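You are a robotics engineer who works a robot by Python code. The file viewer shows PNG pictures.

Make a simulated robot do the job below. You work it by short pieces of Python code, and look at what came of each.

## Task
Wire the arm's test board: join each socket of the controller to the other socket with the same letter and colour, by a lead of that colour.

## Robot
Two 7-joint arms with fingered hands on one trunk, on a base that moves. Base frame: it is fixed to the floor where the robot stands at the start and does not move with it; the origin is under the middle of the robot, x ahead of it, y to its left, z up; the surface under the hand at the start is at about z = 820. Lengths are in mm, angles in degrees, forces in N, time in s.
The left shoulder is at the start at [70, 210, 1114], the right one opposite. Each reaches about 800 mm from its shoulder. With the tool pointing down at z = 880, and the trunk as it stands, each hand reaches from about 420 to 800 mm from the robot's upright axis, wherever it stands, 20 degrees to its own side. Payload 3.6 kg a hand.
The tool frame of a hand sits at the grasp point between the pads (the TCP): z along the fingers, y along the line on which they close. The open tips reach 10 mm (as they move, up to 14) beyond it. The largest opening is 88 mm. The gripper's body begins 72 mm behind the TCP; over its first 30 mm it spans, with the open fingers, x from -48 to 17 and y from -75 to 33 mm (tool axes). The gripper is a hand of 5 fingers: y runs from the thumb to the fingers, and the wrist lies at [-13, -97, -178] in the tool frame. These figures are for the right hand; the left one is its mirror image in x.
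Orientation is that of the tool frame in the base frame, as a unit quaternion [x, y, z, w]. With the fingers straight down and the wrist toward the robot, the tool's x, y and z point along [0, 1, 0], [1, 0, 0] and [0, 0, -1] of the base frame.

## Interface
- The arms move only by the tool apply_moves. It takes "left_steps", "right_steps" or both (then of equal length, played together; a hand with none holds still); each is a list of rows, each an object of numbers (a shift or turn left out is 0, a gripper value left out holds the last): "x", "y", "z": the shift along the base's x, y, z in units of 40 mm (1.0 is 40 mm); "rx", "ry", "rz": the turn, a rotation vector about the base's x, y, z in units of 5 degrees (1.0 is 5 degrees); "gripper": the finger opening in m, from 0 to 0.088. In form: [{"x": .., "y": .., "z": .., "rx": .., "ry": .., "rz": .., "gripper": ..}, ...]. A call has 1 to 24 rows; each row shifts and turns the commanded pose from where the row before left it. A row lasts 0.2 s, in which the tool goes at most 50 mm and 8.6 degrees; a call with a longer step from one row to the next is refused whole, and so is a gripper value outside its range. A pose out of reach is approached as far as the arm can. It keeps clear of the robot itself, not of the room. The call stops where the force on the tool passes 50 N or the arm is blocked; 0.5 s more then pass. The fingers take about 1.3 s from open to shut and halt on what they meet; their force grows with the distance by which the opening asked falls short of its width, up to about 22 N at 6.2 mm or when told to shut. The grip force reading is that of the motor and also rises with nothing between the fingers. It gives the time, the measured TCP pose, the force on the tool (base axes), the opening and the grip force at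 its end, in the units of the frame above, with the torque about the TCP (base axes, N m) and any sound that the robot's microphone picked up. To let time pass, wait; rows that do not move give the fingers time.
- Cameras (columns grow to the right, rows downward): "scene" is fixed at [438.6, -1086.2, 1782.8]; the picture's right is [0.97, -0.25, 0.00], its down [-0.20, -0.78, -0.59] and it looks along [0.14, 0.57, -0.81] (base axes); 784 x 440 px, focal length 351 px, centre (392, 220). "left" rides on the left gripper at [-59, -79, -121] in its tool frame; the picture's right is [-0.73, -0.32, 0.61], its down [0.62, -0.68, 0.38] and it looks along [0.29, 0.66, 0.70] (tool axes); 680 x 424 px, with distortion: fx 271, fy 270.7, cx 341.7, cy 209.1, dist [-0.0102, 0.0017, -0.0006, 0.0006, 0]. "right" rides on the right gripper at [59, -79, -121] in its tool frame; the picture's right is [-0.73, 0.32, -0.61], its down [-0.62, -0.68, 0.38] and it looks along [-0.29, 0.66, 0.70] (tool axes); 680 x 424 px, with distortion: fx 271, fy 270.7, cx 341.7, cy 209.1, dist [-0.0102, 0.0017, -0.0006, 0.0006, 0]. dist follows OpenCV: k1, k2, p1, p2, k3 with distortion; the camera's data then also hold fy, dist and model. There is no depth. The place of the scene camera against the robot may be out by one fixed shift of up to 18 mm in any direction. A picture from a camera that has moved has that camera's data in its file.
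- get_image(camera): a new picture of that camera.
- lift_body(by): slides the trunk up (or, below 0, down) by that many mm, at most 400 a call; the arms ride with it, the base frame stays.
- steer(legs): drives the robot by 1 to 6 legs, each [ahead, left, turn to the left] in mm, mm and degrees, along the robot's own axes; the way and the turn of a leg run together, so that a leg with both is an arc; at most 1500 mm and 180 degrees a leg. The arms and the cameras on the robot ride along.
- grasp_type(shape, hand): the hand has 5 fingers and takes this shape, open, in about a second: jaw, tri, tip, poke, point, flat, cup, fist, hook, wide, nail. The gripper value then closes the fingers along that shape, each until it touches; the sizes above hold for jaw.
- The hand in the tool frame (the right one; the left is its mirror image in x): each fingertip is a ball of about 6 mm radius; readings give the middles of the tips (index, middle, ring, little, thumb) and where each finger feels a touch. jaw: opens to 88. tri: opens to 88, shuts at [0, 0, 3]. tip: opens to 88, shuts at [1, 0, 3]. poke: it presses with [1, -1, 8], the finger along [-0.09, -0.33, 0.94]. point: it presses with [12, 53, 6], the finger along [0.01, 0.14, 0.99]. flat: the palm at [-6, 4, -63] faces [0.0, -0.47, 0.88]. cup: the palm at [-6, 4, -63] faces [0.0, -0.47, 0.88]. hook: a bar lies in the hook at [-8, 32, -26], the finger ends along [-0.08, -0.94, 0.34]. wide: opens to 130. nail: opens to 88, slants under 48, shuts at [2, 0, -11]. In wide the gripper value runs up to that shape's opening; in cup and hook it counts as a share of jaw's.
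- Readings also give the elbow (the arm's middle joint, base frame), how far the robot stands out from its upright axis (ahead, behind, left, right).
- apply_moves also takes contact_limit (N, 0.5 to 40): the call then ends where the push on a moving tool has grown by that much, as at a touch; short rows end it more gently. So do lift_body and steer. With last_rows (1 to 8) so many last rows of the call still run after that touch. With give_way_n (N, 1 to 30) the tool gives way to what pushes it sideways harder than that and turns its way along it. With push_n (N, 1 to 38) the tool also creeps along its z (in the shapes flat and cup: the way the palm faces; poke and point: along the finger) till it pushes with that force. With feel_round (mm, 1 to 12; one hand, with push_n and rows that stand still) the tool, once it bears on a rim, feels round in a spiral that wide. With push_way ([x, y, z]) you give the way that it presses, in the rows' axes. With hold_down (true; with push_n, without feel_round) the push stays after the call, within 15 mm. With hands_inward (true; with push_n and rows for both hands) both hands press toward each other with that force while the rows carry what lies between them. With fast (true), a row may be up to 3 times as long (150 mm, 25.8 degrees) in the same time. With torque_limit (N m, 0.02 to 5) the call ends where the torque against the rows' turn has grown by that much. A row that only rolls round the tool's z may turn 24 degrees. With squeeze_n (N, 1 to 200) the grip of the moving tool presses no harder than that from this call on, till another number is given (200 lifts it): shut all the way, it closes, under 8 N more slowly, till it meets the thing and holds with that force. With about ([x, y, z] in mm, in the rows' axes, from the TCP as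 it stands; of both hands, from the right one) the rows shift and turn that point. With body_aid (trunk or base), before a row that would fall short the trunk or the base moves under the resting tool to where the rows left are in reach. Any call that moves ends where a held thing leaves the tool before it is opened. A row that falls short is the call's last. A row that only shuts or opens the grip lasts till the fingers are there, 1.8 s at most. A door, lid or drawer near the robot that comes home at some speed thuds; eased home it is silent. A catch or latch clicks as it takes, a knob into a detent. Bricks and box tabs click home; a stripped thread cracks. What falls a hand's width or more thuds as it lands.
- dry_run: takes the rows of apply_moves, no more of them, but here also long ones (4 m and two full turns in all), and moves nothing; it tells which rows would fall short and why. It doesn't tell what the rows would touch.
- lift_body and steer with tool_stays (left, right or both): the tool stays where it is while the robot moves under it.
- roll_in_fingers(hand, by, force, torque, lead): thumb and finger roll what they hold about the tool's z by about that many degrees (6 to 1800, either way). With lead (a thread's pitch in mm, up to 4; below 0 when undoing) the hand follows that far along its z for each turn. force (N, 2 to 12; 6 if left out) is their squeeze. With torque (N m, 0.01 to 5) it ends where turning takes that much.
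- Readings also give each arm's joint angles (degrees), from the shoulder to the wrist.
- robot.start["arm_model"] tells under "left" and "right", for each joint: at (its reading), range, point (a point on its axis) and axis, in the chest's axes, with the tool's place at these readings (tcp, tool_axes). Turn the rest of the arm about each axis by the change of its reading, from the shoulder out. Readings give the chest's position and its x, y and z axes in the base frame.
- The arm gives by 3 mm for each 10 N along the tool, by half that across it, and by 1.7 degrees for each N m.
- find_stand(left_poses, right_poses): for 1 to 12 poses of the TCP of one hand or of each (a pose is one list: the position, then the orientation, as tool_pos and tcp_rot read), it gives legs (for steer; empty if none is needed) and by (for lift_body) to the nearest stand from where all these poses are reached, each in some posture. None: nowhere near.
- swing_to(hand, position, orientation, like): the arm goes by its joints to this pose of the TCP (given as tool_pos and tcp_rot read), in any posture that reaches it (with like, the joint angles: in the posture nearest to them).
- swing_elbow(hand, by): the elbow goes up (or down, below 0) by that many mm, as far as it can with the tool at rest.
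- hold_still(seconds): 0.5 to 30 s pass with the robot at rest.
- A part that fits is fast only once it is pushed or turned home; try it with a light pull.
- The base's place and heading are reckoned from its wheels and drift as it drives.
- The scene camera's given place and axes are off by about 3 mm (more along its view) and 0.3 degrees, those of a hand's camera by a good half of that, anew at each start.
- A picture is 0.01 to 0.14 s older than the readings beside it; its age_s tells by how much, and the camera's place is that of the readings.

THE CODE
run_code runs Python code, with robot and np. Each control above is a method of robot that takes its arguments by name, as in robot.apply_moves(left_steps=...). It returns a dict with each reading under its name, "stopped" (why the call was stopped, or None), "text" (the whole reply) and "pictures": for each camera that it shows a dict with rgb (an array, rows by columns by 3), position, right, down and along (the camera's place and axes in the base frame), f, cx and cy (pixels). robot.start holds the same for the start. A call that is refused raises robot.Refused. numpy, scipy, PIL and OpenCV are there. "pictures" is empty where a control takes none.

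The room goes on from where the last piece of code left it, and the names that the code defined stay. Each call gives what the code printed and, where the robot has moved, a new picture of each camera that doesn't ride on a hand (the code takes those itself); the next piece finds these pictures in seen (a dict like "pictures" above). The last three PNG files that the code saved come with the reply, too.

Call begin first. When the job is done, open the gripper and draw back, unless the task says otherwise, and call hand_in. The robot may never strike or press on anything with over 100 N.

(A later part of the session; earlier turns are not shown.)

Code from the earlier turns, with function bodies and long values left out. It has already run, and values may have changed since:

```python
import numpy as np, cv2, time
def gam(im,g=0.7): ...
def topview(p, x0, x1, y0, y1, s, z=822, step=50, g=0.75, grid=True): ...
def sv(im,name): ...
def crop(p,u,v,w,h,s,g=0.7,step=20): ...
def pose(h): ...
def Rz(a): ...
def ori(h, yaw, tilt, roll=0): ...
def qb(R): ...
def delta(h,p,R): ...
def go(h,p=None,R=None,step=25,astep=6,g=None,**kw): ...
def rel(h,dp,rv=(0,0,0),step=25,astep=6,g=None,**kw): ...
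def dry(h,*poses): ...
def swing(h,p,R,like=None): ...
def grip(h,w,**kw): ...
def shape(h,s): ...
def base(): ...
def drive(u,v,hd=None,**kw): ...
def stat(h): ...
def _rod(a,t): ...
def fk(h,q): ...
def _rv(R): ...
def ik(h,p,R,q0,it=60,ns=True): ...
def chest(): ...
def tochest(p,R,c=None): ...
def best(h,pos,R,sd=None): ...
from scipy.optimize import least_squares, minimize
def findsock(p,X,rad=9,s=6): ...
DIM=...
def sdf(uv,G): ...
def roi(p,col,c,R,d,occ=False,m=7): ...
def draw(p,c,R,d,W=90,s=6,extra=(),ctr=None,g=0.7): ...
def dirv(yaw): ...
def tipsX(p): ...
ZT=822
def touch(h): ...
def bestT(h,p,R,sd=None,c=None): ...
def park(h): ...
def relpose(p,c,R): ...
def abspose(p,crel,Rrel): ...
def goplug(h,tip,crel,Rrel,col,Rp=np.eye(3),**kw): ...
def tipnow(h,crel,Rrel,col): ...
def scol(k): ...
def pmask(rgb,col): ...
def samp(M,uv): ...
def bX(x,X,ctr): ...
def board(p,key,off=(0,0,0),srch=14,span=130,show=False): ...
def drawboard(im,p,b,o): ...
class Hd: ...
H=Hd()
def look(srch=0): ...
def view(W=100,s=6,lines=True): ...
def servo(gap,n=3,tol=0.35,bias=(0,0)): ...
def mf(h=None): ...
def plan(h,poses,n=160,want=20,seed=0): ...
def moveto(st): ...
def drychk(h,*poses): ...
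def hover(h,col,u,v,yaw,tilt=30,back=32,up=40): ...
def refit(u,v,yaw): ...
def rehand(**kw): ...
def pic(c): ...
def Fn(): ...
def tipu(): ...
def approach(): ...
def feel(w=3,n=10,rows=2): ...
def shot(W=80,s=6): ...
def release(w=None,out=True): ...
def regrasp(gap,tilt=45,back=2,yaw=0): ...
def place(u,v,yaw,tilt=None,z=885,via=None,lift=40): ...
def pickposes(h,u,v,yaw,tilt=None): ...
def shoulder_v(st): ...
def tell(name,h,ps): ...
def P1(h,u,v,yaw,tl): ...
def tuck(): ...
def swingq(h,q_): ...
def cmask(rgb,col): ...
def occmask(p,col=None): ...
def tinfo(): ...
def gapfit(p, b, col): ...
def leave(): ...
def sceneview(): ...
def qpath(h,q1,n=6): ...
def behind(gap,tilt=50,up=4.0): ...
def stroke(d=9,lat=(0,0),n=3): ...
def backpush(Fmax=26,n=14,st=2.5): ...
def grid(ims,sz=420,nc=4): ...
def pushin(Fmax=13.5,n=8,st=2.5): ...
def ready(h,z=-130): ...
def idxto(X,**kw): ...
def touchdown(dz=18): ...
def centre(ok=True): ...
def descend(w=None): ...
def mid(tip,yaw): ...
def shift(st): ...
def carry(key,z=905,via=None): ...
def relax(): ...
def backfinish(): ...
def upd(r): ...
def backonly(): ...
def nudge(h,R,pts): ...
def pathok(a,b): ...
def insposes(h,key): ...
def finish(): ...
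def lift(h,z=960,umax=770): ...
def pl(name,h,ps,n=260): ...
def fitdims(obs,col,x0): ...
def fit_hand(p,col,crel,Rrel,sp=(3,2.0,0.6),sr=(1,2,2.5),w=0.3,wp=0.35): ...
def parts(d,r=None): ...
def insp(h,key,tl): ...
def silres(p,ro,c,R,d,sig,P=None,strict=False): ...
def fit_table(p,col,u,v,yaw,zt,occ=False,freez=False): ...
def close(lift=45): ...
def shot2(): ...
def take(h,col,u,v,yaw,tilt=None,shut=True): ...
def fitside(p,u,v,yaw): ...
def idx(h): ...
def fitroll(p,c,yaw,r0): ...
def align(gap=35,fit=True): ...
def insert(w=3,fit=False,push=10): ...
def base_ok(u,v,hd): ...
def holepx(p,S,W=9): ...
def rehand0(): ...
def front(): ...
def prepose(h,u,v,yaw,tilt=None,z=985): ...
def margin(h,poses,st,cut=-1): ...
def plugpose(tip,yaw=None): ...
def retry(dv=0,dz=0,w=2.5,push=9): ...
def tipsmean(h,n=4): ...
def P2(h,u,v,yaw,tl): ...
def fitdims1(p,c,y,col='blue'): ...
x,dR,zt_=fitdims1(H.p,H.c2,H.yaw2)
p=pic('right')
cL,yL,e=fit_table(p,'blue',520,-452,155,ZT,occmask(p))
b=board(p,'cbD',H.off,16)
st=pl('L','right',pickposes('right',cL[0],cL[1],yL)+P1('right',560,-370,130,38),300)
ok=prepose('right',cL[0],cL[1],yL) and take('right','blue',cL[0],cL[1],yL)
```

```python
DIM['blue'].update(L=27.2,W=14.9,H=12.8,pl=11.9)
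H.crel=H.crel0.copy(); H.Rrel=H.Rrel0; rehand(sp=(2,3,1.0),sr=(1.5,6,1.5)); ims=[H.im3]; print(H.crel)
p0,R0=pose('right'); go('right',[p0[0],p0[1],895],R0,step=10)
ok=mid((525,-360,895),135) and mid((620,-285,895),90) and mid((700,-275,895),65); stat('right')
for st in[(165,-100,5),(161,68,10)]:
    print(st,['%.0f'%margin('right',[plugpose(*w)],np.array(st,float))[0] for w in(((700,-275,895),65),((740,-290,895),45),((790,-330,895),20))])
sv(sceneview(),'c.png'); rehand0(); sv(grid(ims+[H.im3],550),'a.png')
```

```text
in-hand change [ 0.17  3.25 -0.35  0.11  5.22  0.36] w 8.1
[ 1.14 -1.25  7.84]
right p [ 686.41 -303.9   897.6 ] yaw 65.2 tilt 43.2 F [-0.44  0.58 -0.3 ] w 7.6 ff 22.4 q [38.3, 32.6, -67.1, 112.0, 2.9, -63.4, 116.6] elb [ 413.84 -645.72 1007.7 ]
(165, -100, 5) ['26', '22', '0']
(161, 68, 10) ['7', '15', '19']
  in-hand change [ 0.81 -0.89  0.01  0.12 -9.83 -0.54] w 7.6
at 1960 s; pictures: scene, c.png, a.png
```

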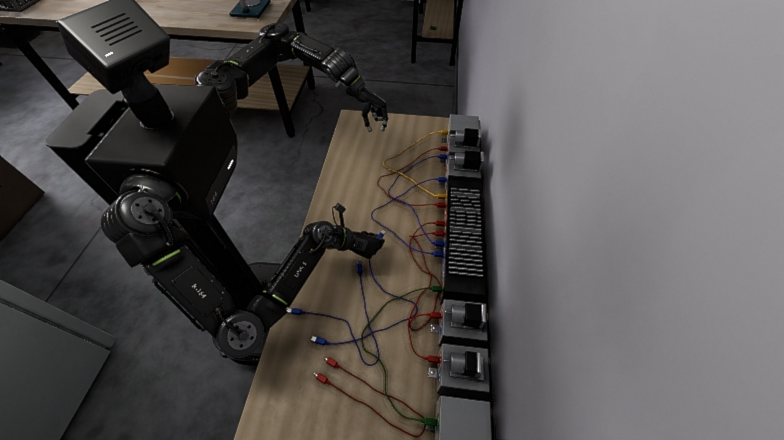

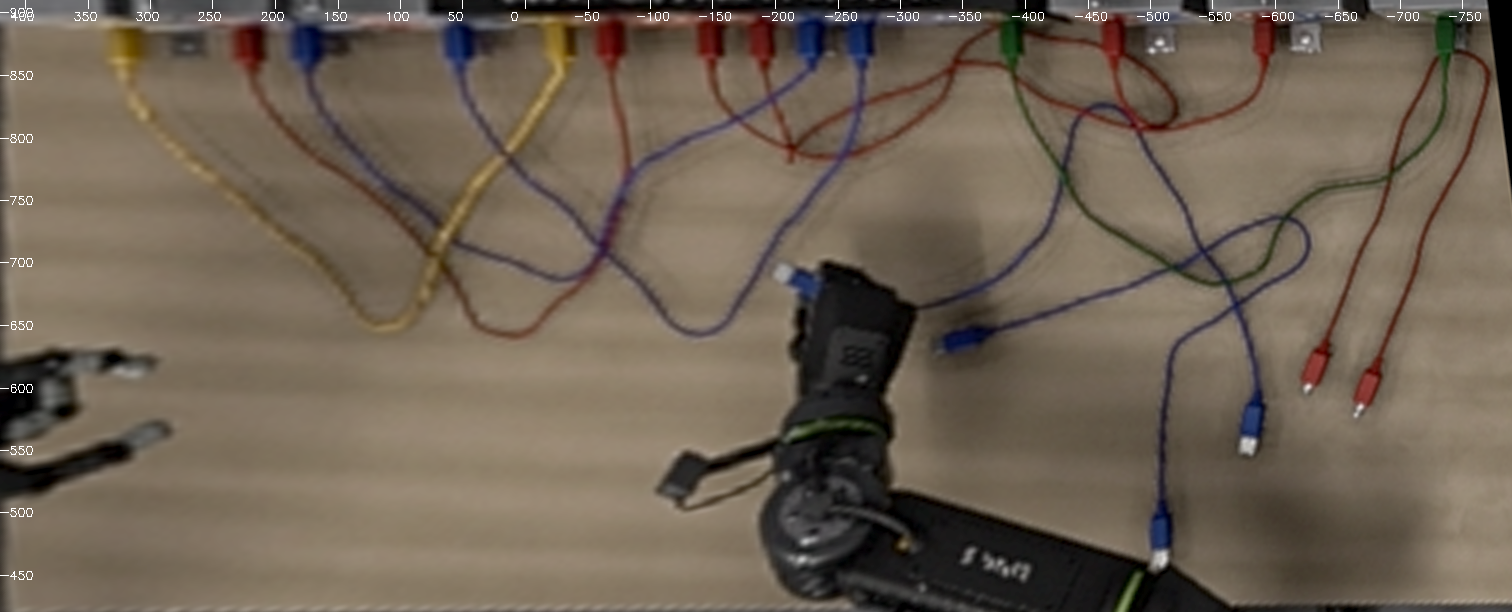

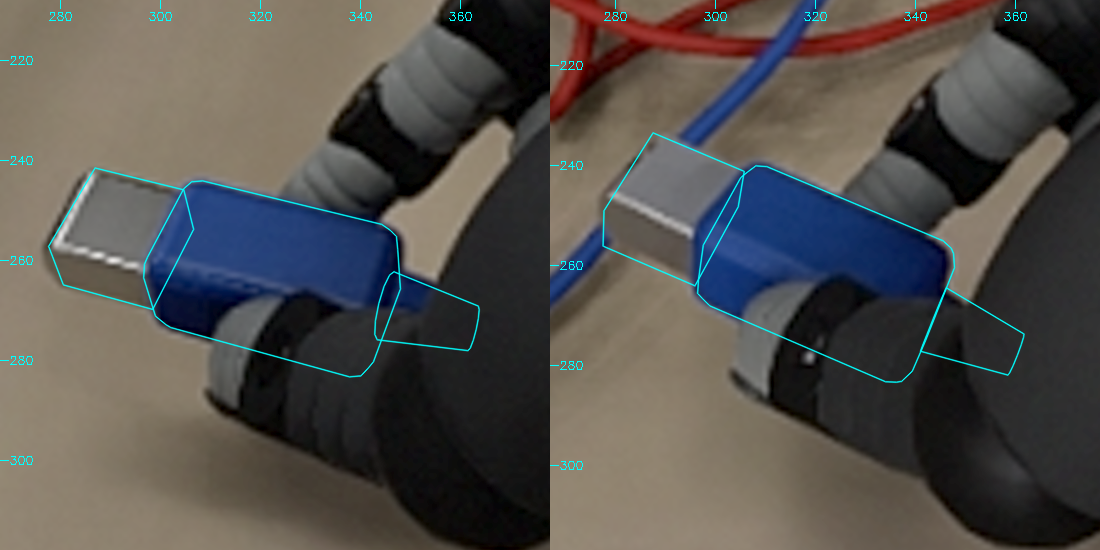

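```python
def goto(st):
    for i in range(3):
        u0,v0,h0=base()
        if np.hypot(u0-st[0],v0-st[1])<10 and abs(h0-st[2])<1.5: return True
        if not shift(st): return False
    return False
ok=goto((165,-100,5)) and mid((745,-290,890),42) and goto((161,68,10))
rehand(sp=(2,1.5,0.5),sr=(1.5,8,1.5)); sv(H.im3,'a.png'); print(ok)
if ok: ok=carry('cbD',z=892,via=[((795,-340,892),18)])
def front():
    rehand(sp=(2,1.5,0.4),sr=(1.5,8,1.0)); look(); sv(grid(H.pk+[H.im3,crop(H.p,300 if H.h=='right' else 383,250,340,340,2)[0]]),'b.png')
if ok: front()
sv(sceneview(),'c.png')
```

```text
base [167.5 -99.3   4.9]
right p [ 688.19 -306.53  898.3 ] yaw 64.8 tilt 43.1 F [ 0.48 -0.13  0.1 ] w 7.3 ff 21.9 q [27.8, 71.6, -57.9, 117.7, 10.8, -35.0, 122.5] elb [ 344.2  -577.64 1114.4 ]
  base [156.8  69.6   9.5]
right p [ 720.2  -315.57  895.6 ] yaw 42.5 tilt 27.9 F [0.74 0.29 0.7 ] w 7.3 ff 21.8 q [26.9, 86.0, -55.3, 106.8, 26.5, -42.8, 121.5] elb [ 351.34 -422.64 1180.5 ]
  in-hand change [-1.    1.19 -0.11  0.02  8.58  0.32] w 7.3
True
  off right [-2.32  0.31 -1.93] [-0.22 -0.02  0.17]
right p [ 807.39 -396.65  876.3 ] yaw 0.2 tilt 36.8 F [-0.68  0.38  0.4 ] w 7.2 ff 21.6 q [35.1, 62.3, -48.6, 78.0, 17.3, -66.0, 139.8] elb [ 415.06 -367.92 1090.6 ]
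  look: tip-socket [-41.8    9.32  12.65] ang [-0.01 -0.41  2.33] S [ 880.6  -403.69  857.76] n 148 rms 0.20
  in-hand change [ 0.39 -0.    0.    0.08  0.22  0.  ] w 7.2
  look: tip-socket [-41.44   9.31  12.58] ang [ 0.06 -0.19  2.31] S [ 880.63 -403.69  857.73] n 146 rms 0.21
at 1980 s; pictures: scene, a.png, b.png, c.png
```

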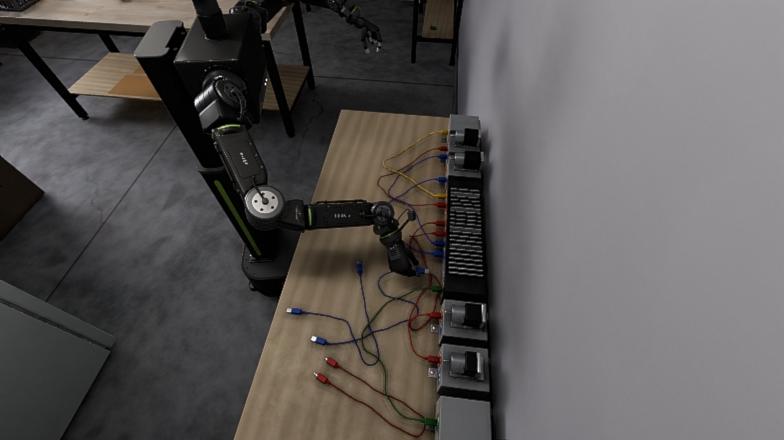

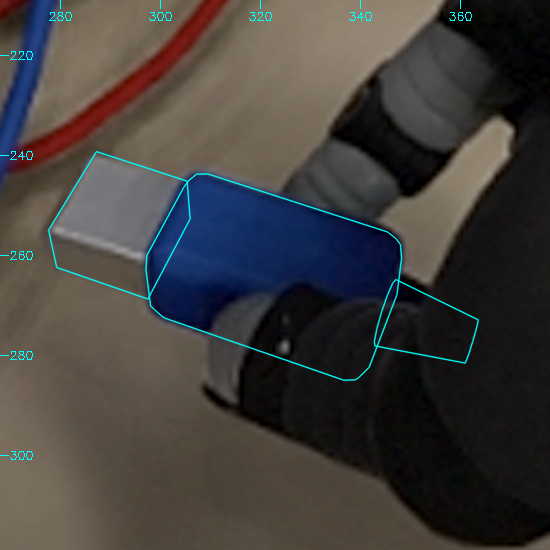

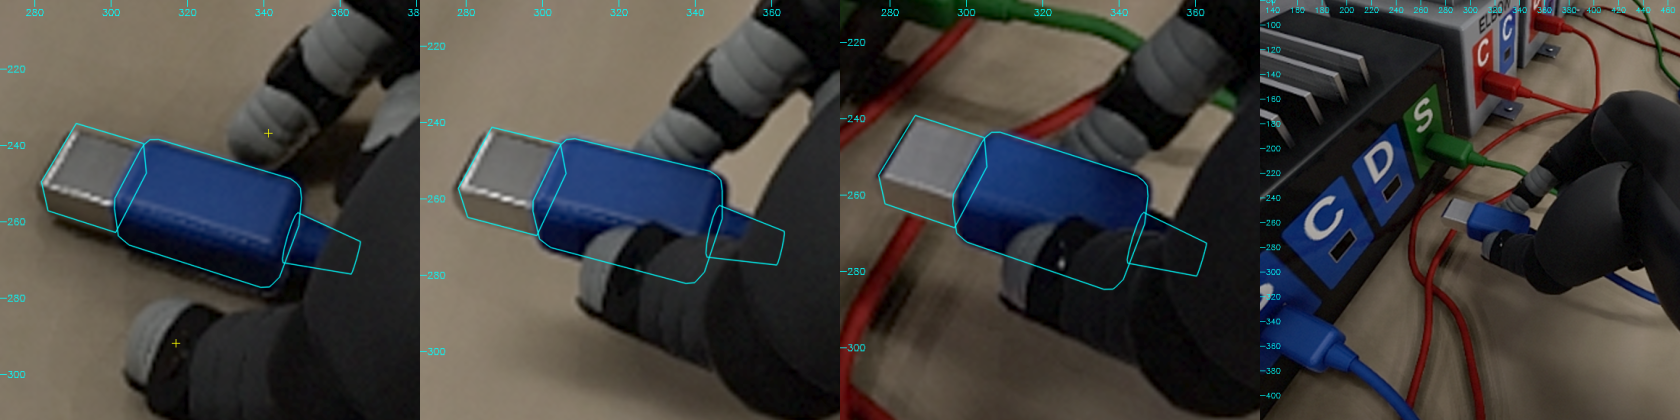

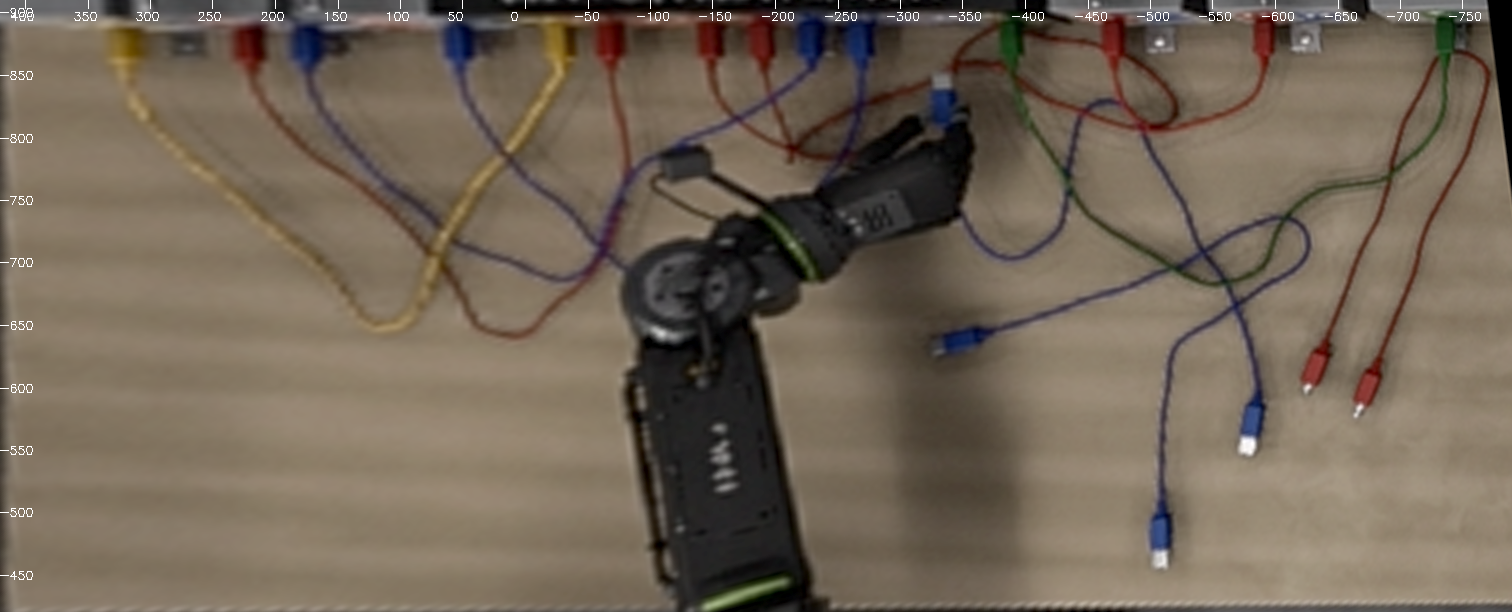

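```python
insert(w=3,push=9)
```

```text
look: tip-socket [-29.01   0.25  -0.82] ang [-0.43 -0.    0.1 ] S [ 880.44 -404.38  858.04] n 124 rms 0.26
  approach: S [array([ 880.44, -404.38,  858.04]), array([ 879.55, -405.36,  858.2 ])] to go [14.6  -0.06 -2.67]
  touch True tip-S [ 2.04  0.89 -2.23] F [-1.96 -1.41  0.4 ] ff 22.0 None
  feel: 4.6s stopped in row 2 (right hand): it sank and bears again, or is held from two sides; the commanded pose is now the measured one went [array([ 5.6, -0.6,  2. ])] tip-S [ 7.68 -1.17  1.61] F [-6.5   0.57  0.5 ] ff 22.0 None
    [ 7.5 -0.6  1.6] F [-7.2 -0.3  0.1] skew 0.7  
    [ 8.9 -0.9  1.4] F [-11.8   0.7   0.4] skew 2.8  
    [ 9.7 -0.7  0.7] F [-13.4  -0.1   0.6] skew 2.8  
    [11.  -0.6  0.4] F [-17.9   0.9   0.1] skew 2.6  
  ! heard: snap
  eased F [-1.92  1.5   0.7 ] tip-S [11.34  0.59  1.47]
  released: gap 0.5
  RESULT cbD snap None gap 0.5
at 2000 s; pictures: scene, a.png
```

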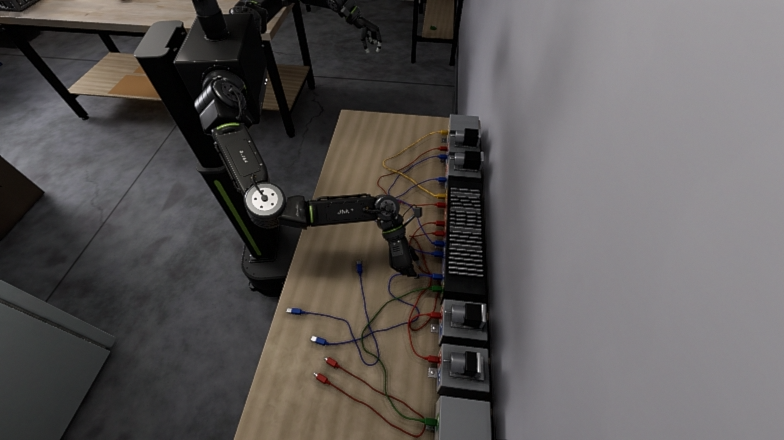

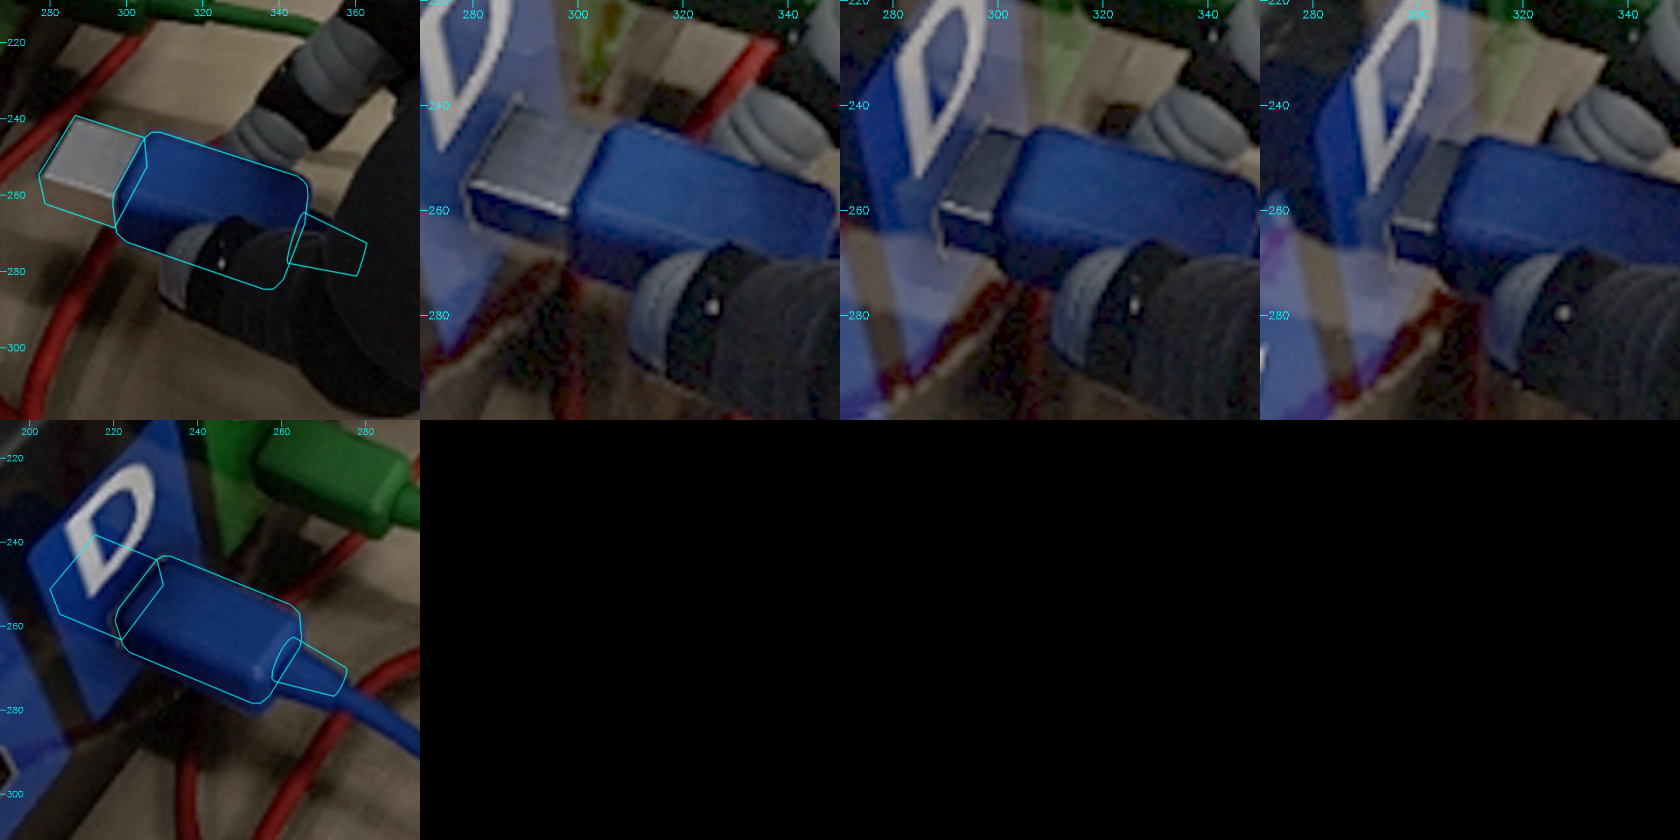

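```python
lift('right',985,740); print(H.off)
pw_=pickposes('right',632,-372,101)
s1=pl('w+dbC','right',pw_+insposes('right','dbC'),500)
s1b=pl('w','right',pw_+P1('right',700,-420,60,38),300)
s2=pl('dbC','right',insposes('right','dbC')+P1('right',740,-470,35,38),400)
```

```text
[-17.56 -31.12  -3.96]
w+dbC right [203. -68.   1.] m 16 True
w right [158.  64.   3.] m 18 True
dbC right [204. -13.   7.] m 17 True
at 2002 s; pictures: scene
```

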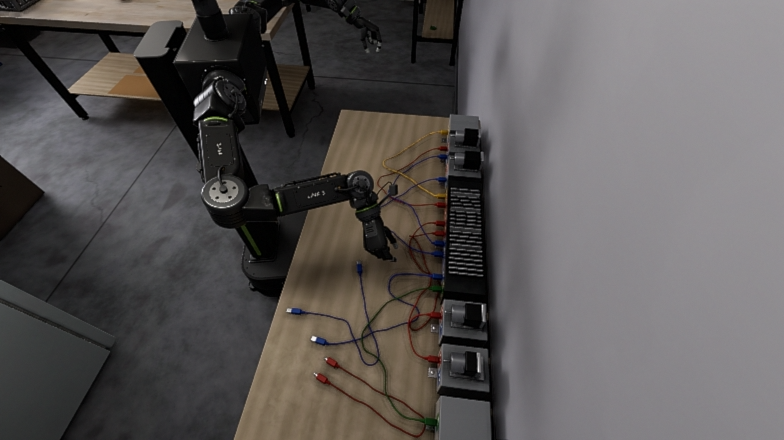

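```python
moveto(s1)
ok=prepose('right',632,-372,101) and take('right','blue',632,-372,101); print(ok); stat('right')
sv(sceneview(),'c.png')
```

```text
base [204.8 -64.5   1.6]
  prepose m 12 low 937 umax 712 vmin -617 [ 64.  95. -84. 107. 135. -37. -14.]
right p [ 637.97 -400.64  985.6 ] yaw 101.2 tilt 38.1 F [ 0.39 -0.17 -0.1 ] w 26.4 ff 0.0 q [43.5, 96.5, -63.3, 109.2, 138.1, -35.2, -15.3] elb [ 292.69 -584.07 1218.1 ]
  plug [ 630.94 -374.02  828.4 ] yaw 102.5 e 0.12
right p [ 639.04 -404.2   868.5 ] yaw 100.8 tilt 37.7 F [0.63 0.03 0.6 ] w 27.9 ff 0.1 q [34.5, 85.0, -70.2, 97.4, 149.8, -27.0, -38.4] elb [ 330.8  -578.27 1172.4 ]
  down: touch True tips z 828.9 829.3 plug-pinch [ 0.81 -0.11 -0.76] dyaw -0.3 e 0.09
  shut: w 9.8 ff 10.1 20.3 [[2.7, 7.9, 2.6], None, None, None, [1.5, -7.3, 2.8]]
  in-hand change [-1.2   1.37 -0.17  0.08  0.63 -0.86] w 10.6
  crel [-0.87  0.63  5.49] ff 9.6
True
right p [ 629.16 -378.43  873.3 ] yaw 102.6 tilt 37.9 F [0.28 0.65 0.  ] w 10.6 ff 9.6 q [33.3, 85.3, -69.1, 102.4, 145.5, -24.3, -34.4] elb [ 327.83 -580.83 1174.2 ]
at 2019 s; pictures: scene, a.png, c.png
```

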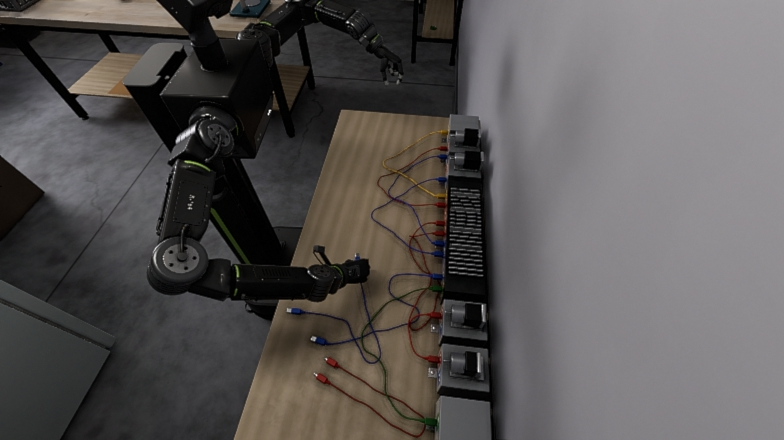

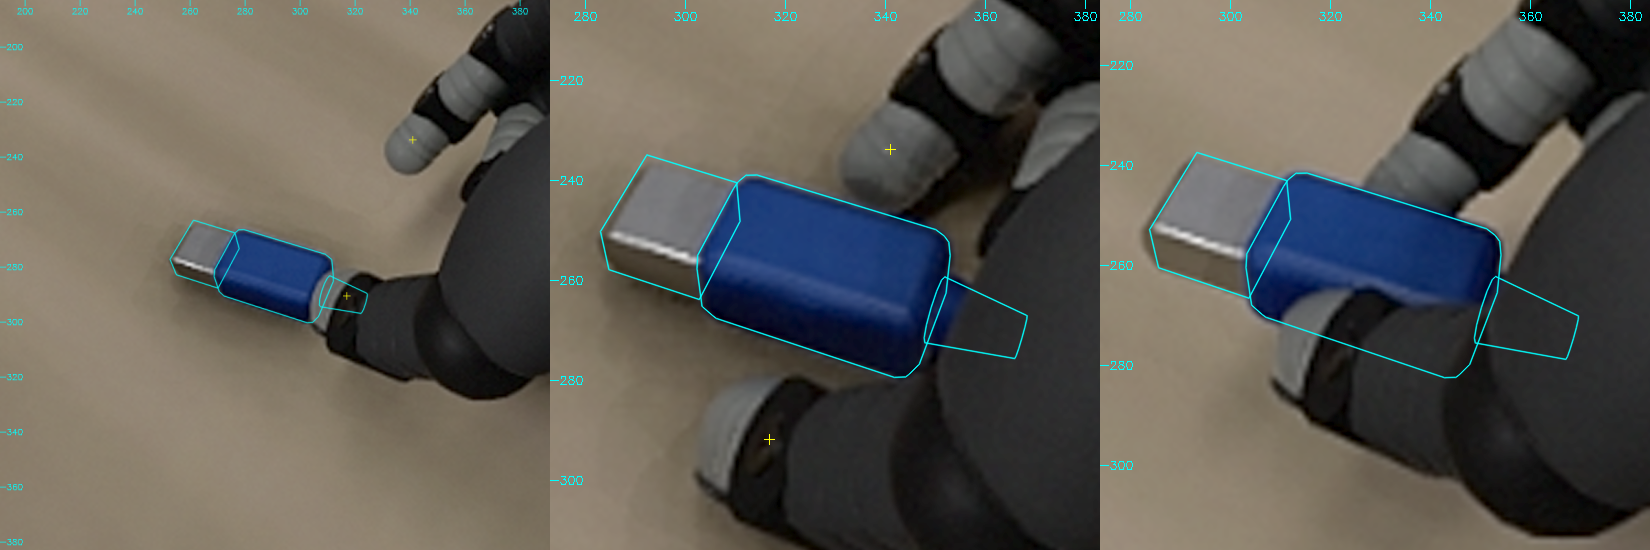

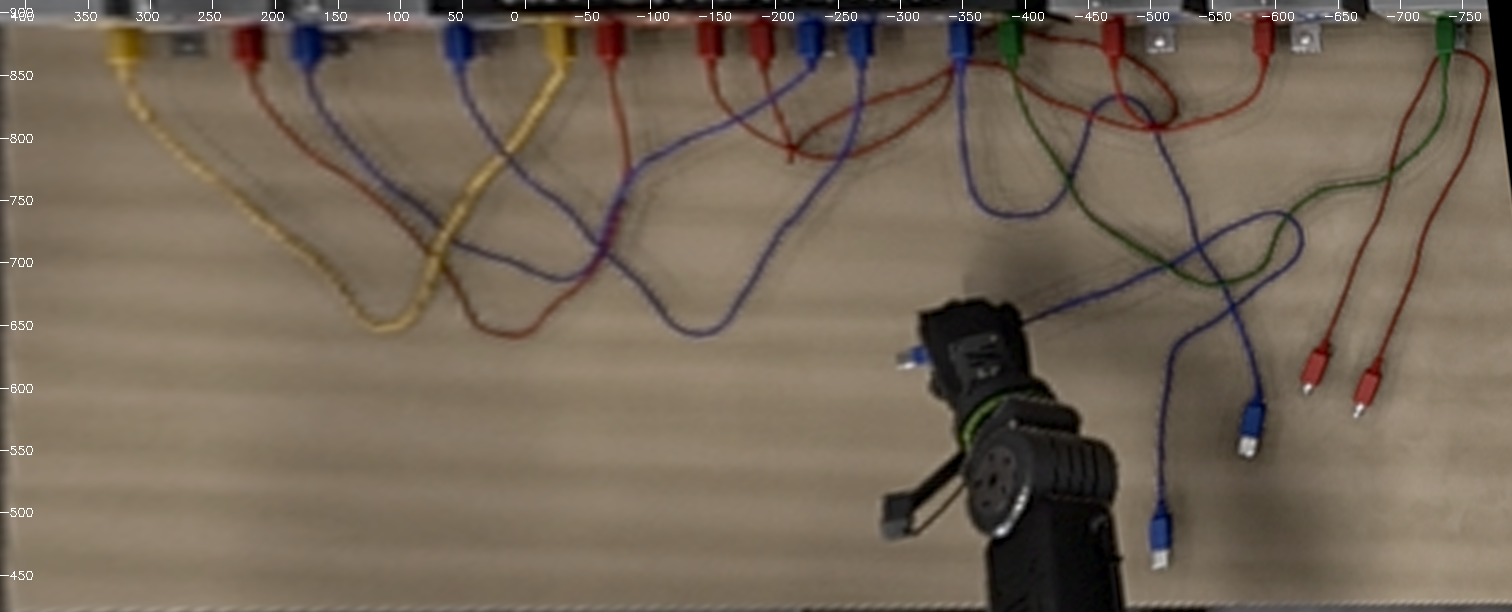

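```python
p0,R0=pose('right'); go('right',[p0[0],p0[1],895],R0,step=10)
ok=mid((700,-385,895),70) and mid((775,-440,898),40); stat('right'); rehand(sp=(2,1.5,0.4),sr=(1.5,8,1.0))
if ok: ok=carry('dbC',z=897,via=[((810,-510,898),15)])
if ok: front()
sv(sceneview(),'c.png')
```

```text
right p [ 752.25 -458.75  901.8 ] yaw 41.0 tilt 38.6 F [ 0.45 -0.04  0.6 ] w 11.3 ff 10.3 q [33.6, 78.5, -60.0, 105.4, 19.0, -36.9, 126.7] elb [ 349.71 -572.25 1150.5 ]
  in-hand change [ 1.11  0.73 -0.02 -0.02 -2.43 -0.04] w 11.3
right p [ 803.4  -565.98  877.4 ] yaw 1.2 tilt 36.2 F [-0.44  0.58  0.5 ] w 11.6 ff 10.1 q [40.4, 61.4, -56.5, 82.0, 17.5, -64.7, 138.7] elb [ 412.8  -531.52 1096.  ]
  look: tip-socket [-39.59  -1.02  16.08] ang [-0.11 -0.38  2.09] S [ 871.33 -563.99  857.51] n 83 rms 0.21
  in-hand change [-0.71  0.02 -0.01 -0.08 -2.83 -0.11] w 11.6
  look: tip-socket [-40.88  -0.9   16.77] ang [-0.53 -3.18  2.05] S [ 871.88 -564.15  858.06] n 93 rms 0.14
at 2036 s; pictures: scene, b.png, c.png
```

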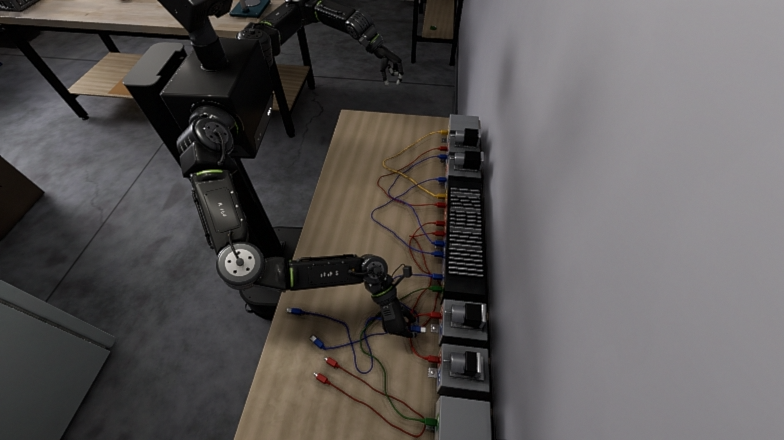

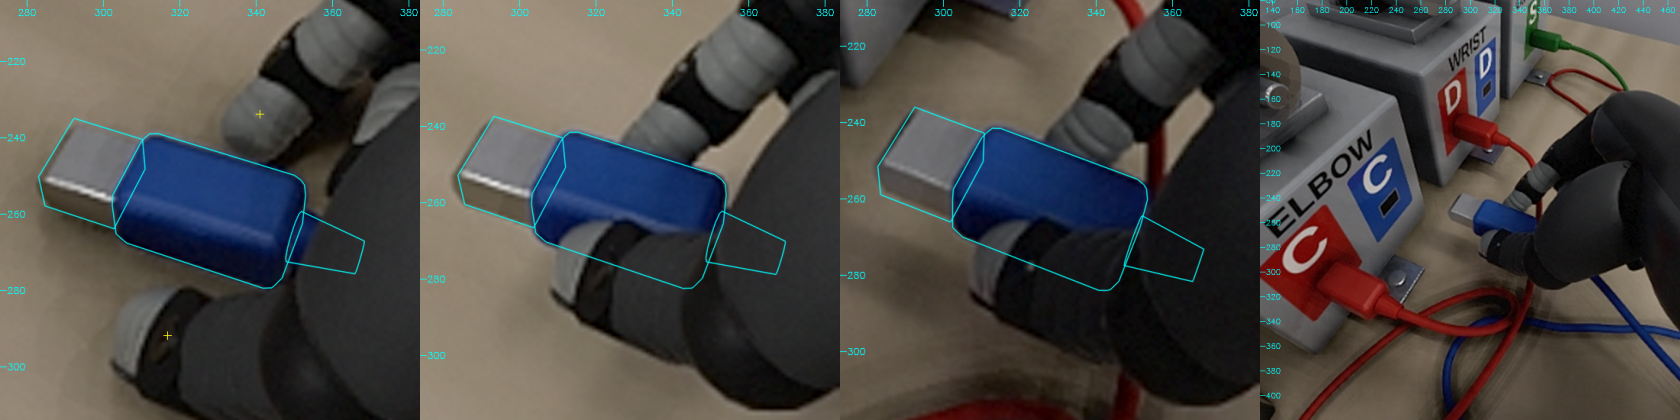

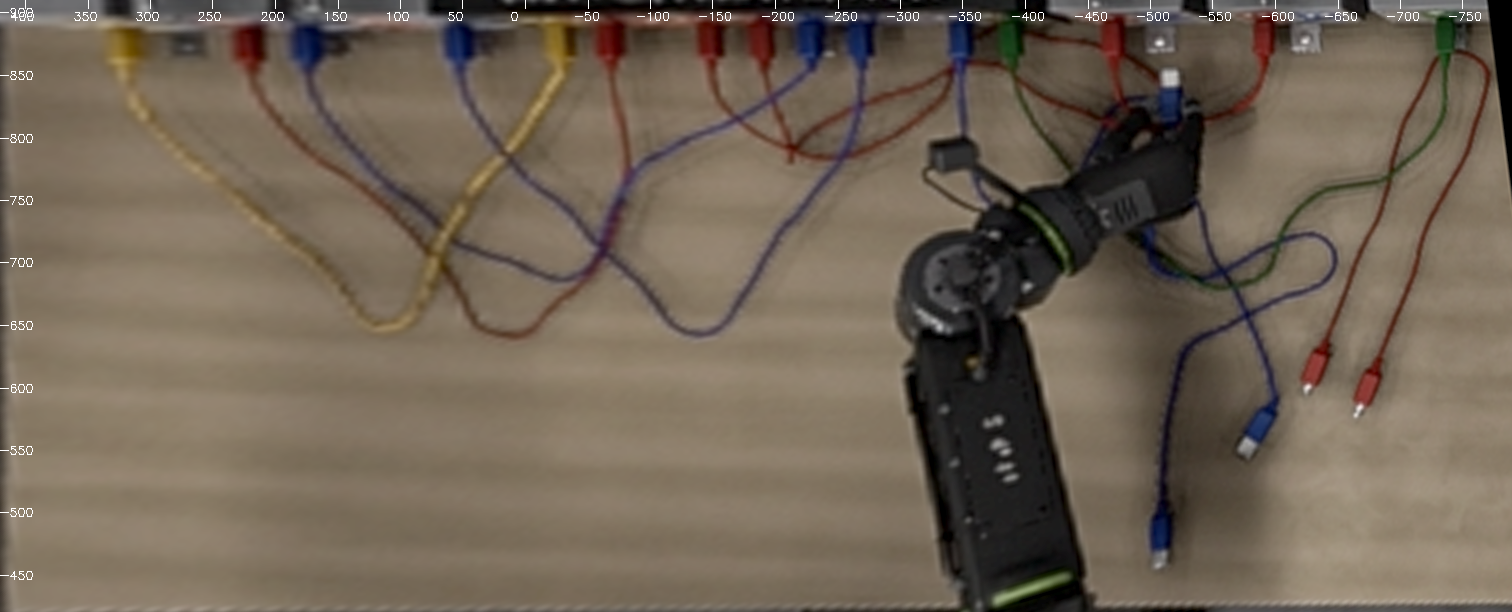

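```python
insert(w=3,push=9,fit=True)
```

```text
in-hand change [ 0.02  0.06 -0.   -0.15 -0.13 -0.13] w 11.6
  look: tip-socket [-30.77   0.58   0.32] ang [-0.29 -0.2  -0.47] S [ 871.82 -564.32  857.55] n 95 rms 0.14
  approach: S [array([ 871.82, -564.32,  857.55]), array([ 872.82, -564.64,  857.35])] to go [14.89 -1.3   0.13]
  touch True tip-S [-1.96 -0.72  1.77] F [-2.25  0.39  0.03] ff 13.5 None
  feel: 14.6s stopped in row 2 (right hand): it sank and bears again, or is held from two sides; the commanded pose is now the measured one went [array([9.7 , 3.48, 0.3 ])] tip-S [8.47 1.58 1.43] F [-5.83  1.03  0.73] ff 21.9 None
    [8.5 1.7 2.1] F [-6.8  1.2  0. ] skew 0.7  
    [8.5 0.9 2.7] F [-9.9  0.4  0.3] skew -0.3  
    [14.3  1.2  3.3] F [-8.4  0.7 -0.1] skew -0.3  snap
    [14.7  0.4  2. ] F [-14.7   2.2  -0.7] skew -0.3  
  eased F [ 4.69  1.6  -0.07] tip-S [11.23  2.17  1.25]
  RESULT dbC snap snap gap -1.25
at 2067 s; pictures: scene, a.png
```

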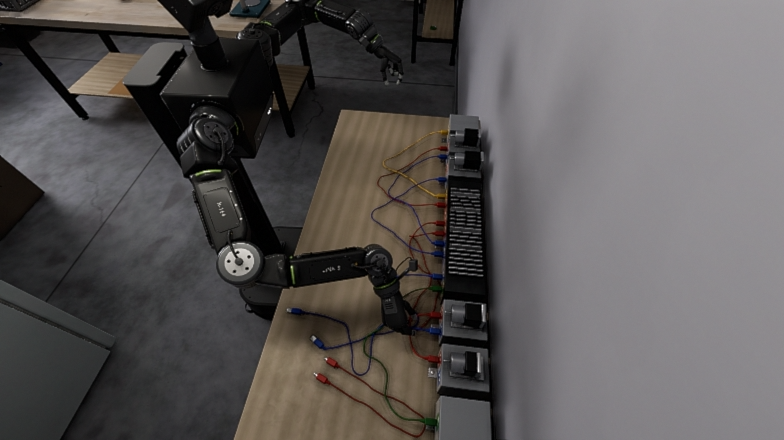

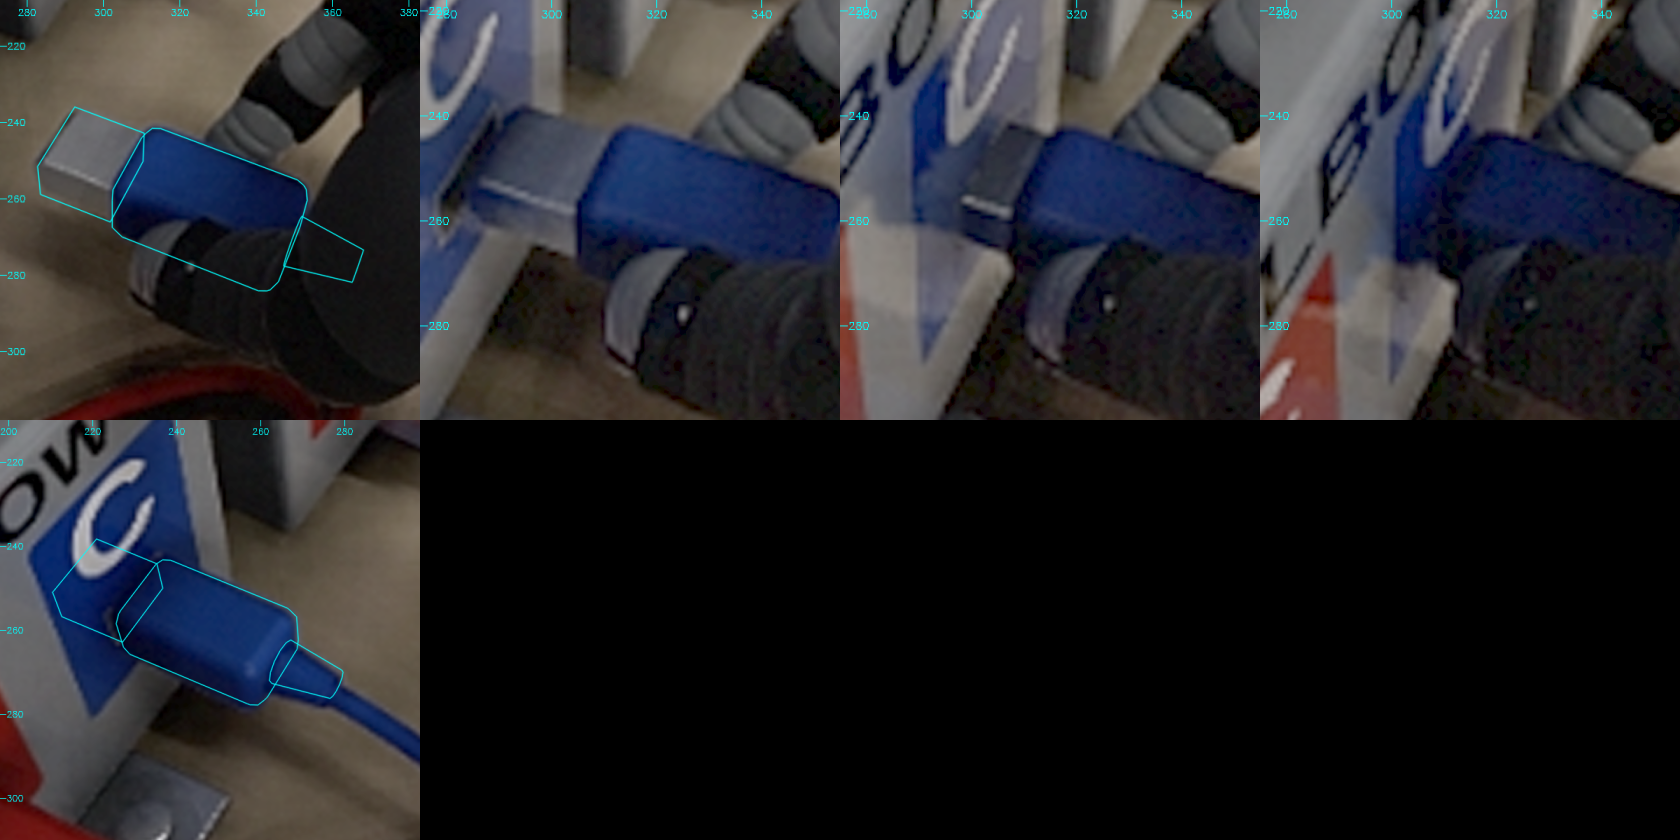

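```python
lift('right',985,740); print(H.off)
sv(sceneview(),'c.png')
s1=pl('R','right',pickposes('right',555,-605,150)+P1('right',640,-600,110,38),400)
s2=pl('dbD','right',insposes('right','dbD')+P1('right',740,-620,45,38),400)
s3=pl('both','right',pickposes('right',555,-605,150)+insposes('right','dbD'),400)
```

```text
off right [-0.67 -3.06  1.6 ] [0. 0. 0.]
[-26.18 -29.62  -4.45]
R right [ 215. -353.    1.] m 19 True
dbD right [ 214. -117.    1.] m 18 True
both right [ 186. -260.   14.] m 8 True
at 2068 s; pictures: scene, c.png
```

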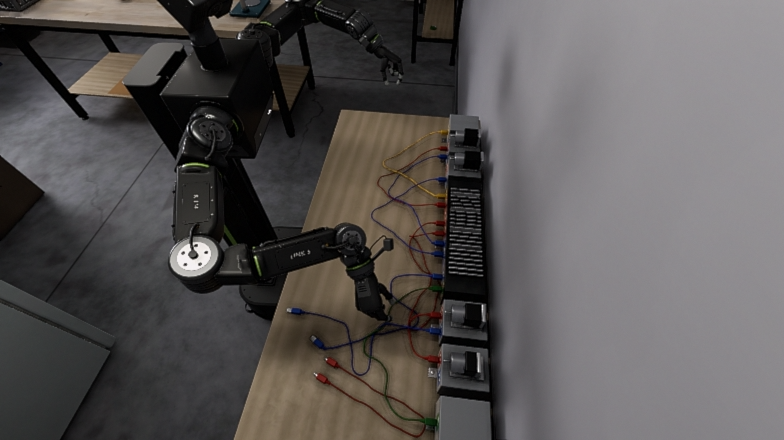

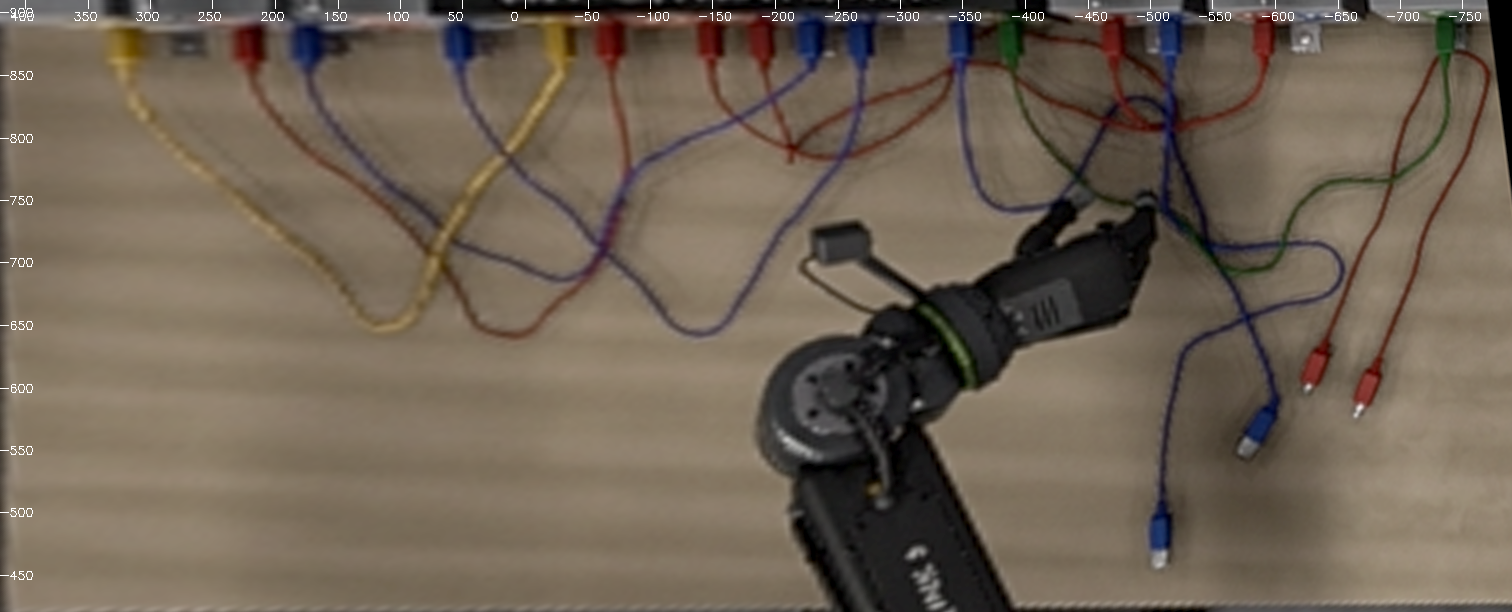

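```python
lift('right',1000,700); moveto(s1)
ok=prepose('right',551,-604,147) and take('right','blue',551,-604,147,shut=False); print(ok); stat('right')
```

```text
base [ 218.3 -357.3    1.8]
  prepose m 15 low 936 umax 709 vmin -862 [ 65.  84. -81. 108. 136. -66. -36.]
right p [ 575.68 -618.81  985.1 ] yaw 147.0 tilt 38.1 F [0.34 0.78 0.  ] w 24.9 ff 0.0 q [49.5, 83.9, -64.6, 107.9, 134.3, -66.8, -35.7] elb [ 354.9  -865.04 1188.4 ]
  plug [ 552.11 -607.    828.4 ] yaw 145.6 e 0.18
right p [ 578.82 -620.8   871.8 ] yaw 146.8 tilt 37.9 F [-0.33  0.84 -0.4 ] w 26.7 ff 0.0 q [39.6, 74.3, -68.7, 95.8, 131.5, -60.3, -48.3] elb [ 377.15 -849.45 1141.8 ]
  down: touch True tips z 828.3 828.5 plug-pinch [ 0.74  0.3  -0.47] dyaw -0.8 e 0.16
True
right p [ 554.3 -611.4  831.4] yaw 146.0 tilt 38.2 F [-0.99 -0.49  1.6 ] w 26.8 ff 0.0 q [33.3, 73.5, -69.9, 96.5, 132.1, -53.8, -52.7] elb [ 371.5  -847.37 1128.5 ]
at 2081 s; pictures: scene, a.png
```

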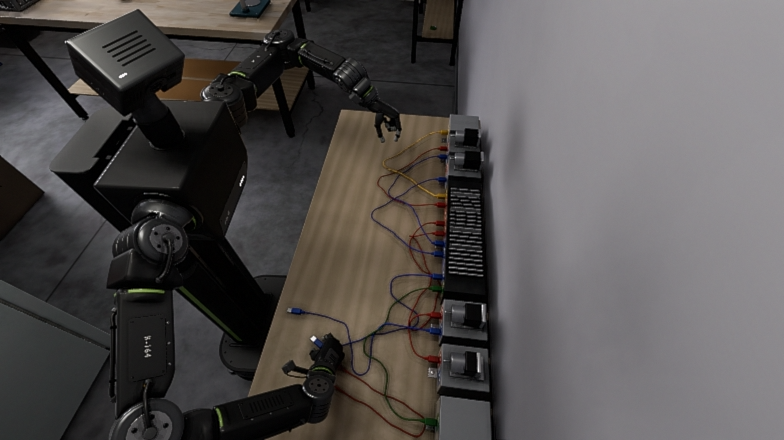

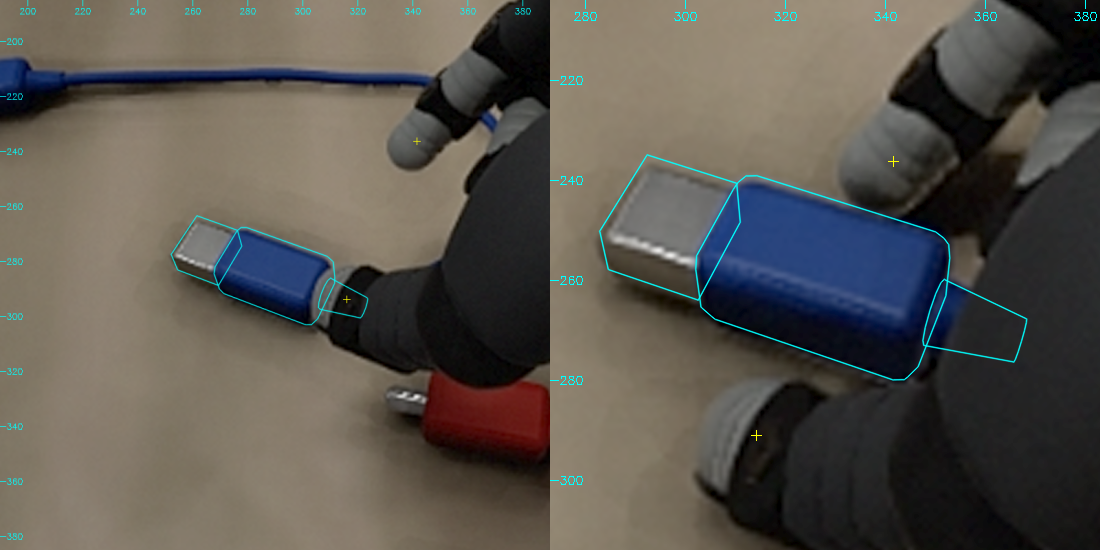

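```python
ok=close(); H.pk=[H.im2,H.im3]; ims=[H.im3]
if ok:
    p0,R0=pose('right'); go('right',[p0[0]+10,p0[1],900],R0,step=10)
    for w in(((625,-570,925),115),((705,-575,935),75)):
        ok=ok and mid(*w); rehand(sp=(2,1.5,0.4),sr=(1.5,8,1.0)); ims.append(H.im3); stat('right')
sv(grid(ims,500),'a.png'); sv(sceneview(),'c.png')
```

```text
shut: w 9.4 ff 10.3 18.1 [[-0.4, 7.9, 2.5], None, None, None, [0.7, -7.3, 2.9]]
  in-hand change [-0.89  2.02 -0.22  0.08  2.36  0.19] w 9.9
  crel [-0.53 -0.02  5.45] ff 10.1
  off right [ 2.4  -3.09  0.9 ] [0. 0. 0.]
  in-hand change [ 0.2   0.45 -0.05  0.29 -8.5  -0.32] w 10.6
right p [ 636.4  -595.34  929.8 ] yaw 115.2 tilt 40.3 F [ 0.81 -0.97 -0.5 ] w 10.6 ff 9.6 q [38.7, 82.1, -64.2, 109.5, 129.2, -34.4, -17.8] elb [ 354.13 -861.16 1170.7 ]
  in-hand change [-0.27  0.53 -0.06  0.02  6.84  0.02] w 10.6
right p [ 699.19 -602.63  939.7 ] yaw 75.8 tilt 31.9 F [ 0.41  0.05 -0.1 ] w 10.6 ff 9.8 q [39.6, 80.3, -62.7, 123.5, 37.5, -35.4, 91.1] elb [ 359.14 -859.95 1165.1 ]
at 2094 s; pictures: scene, a.png, c.png
```

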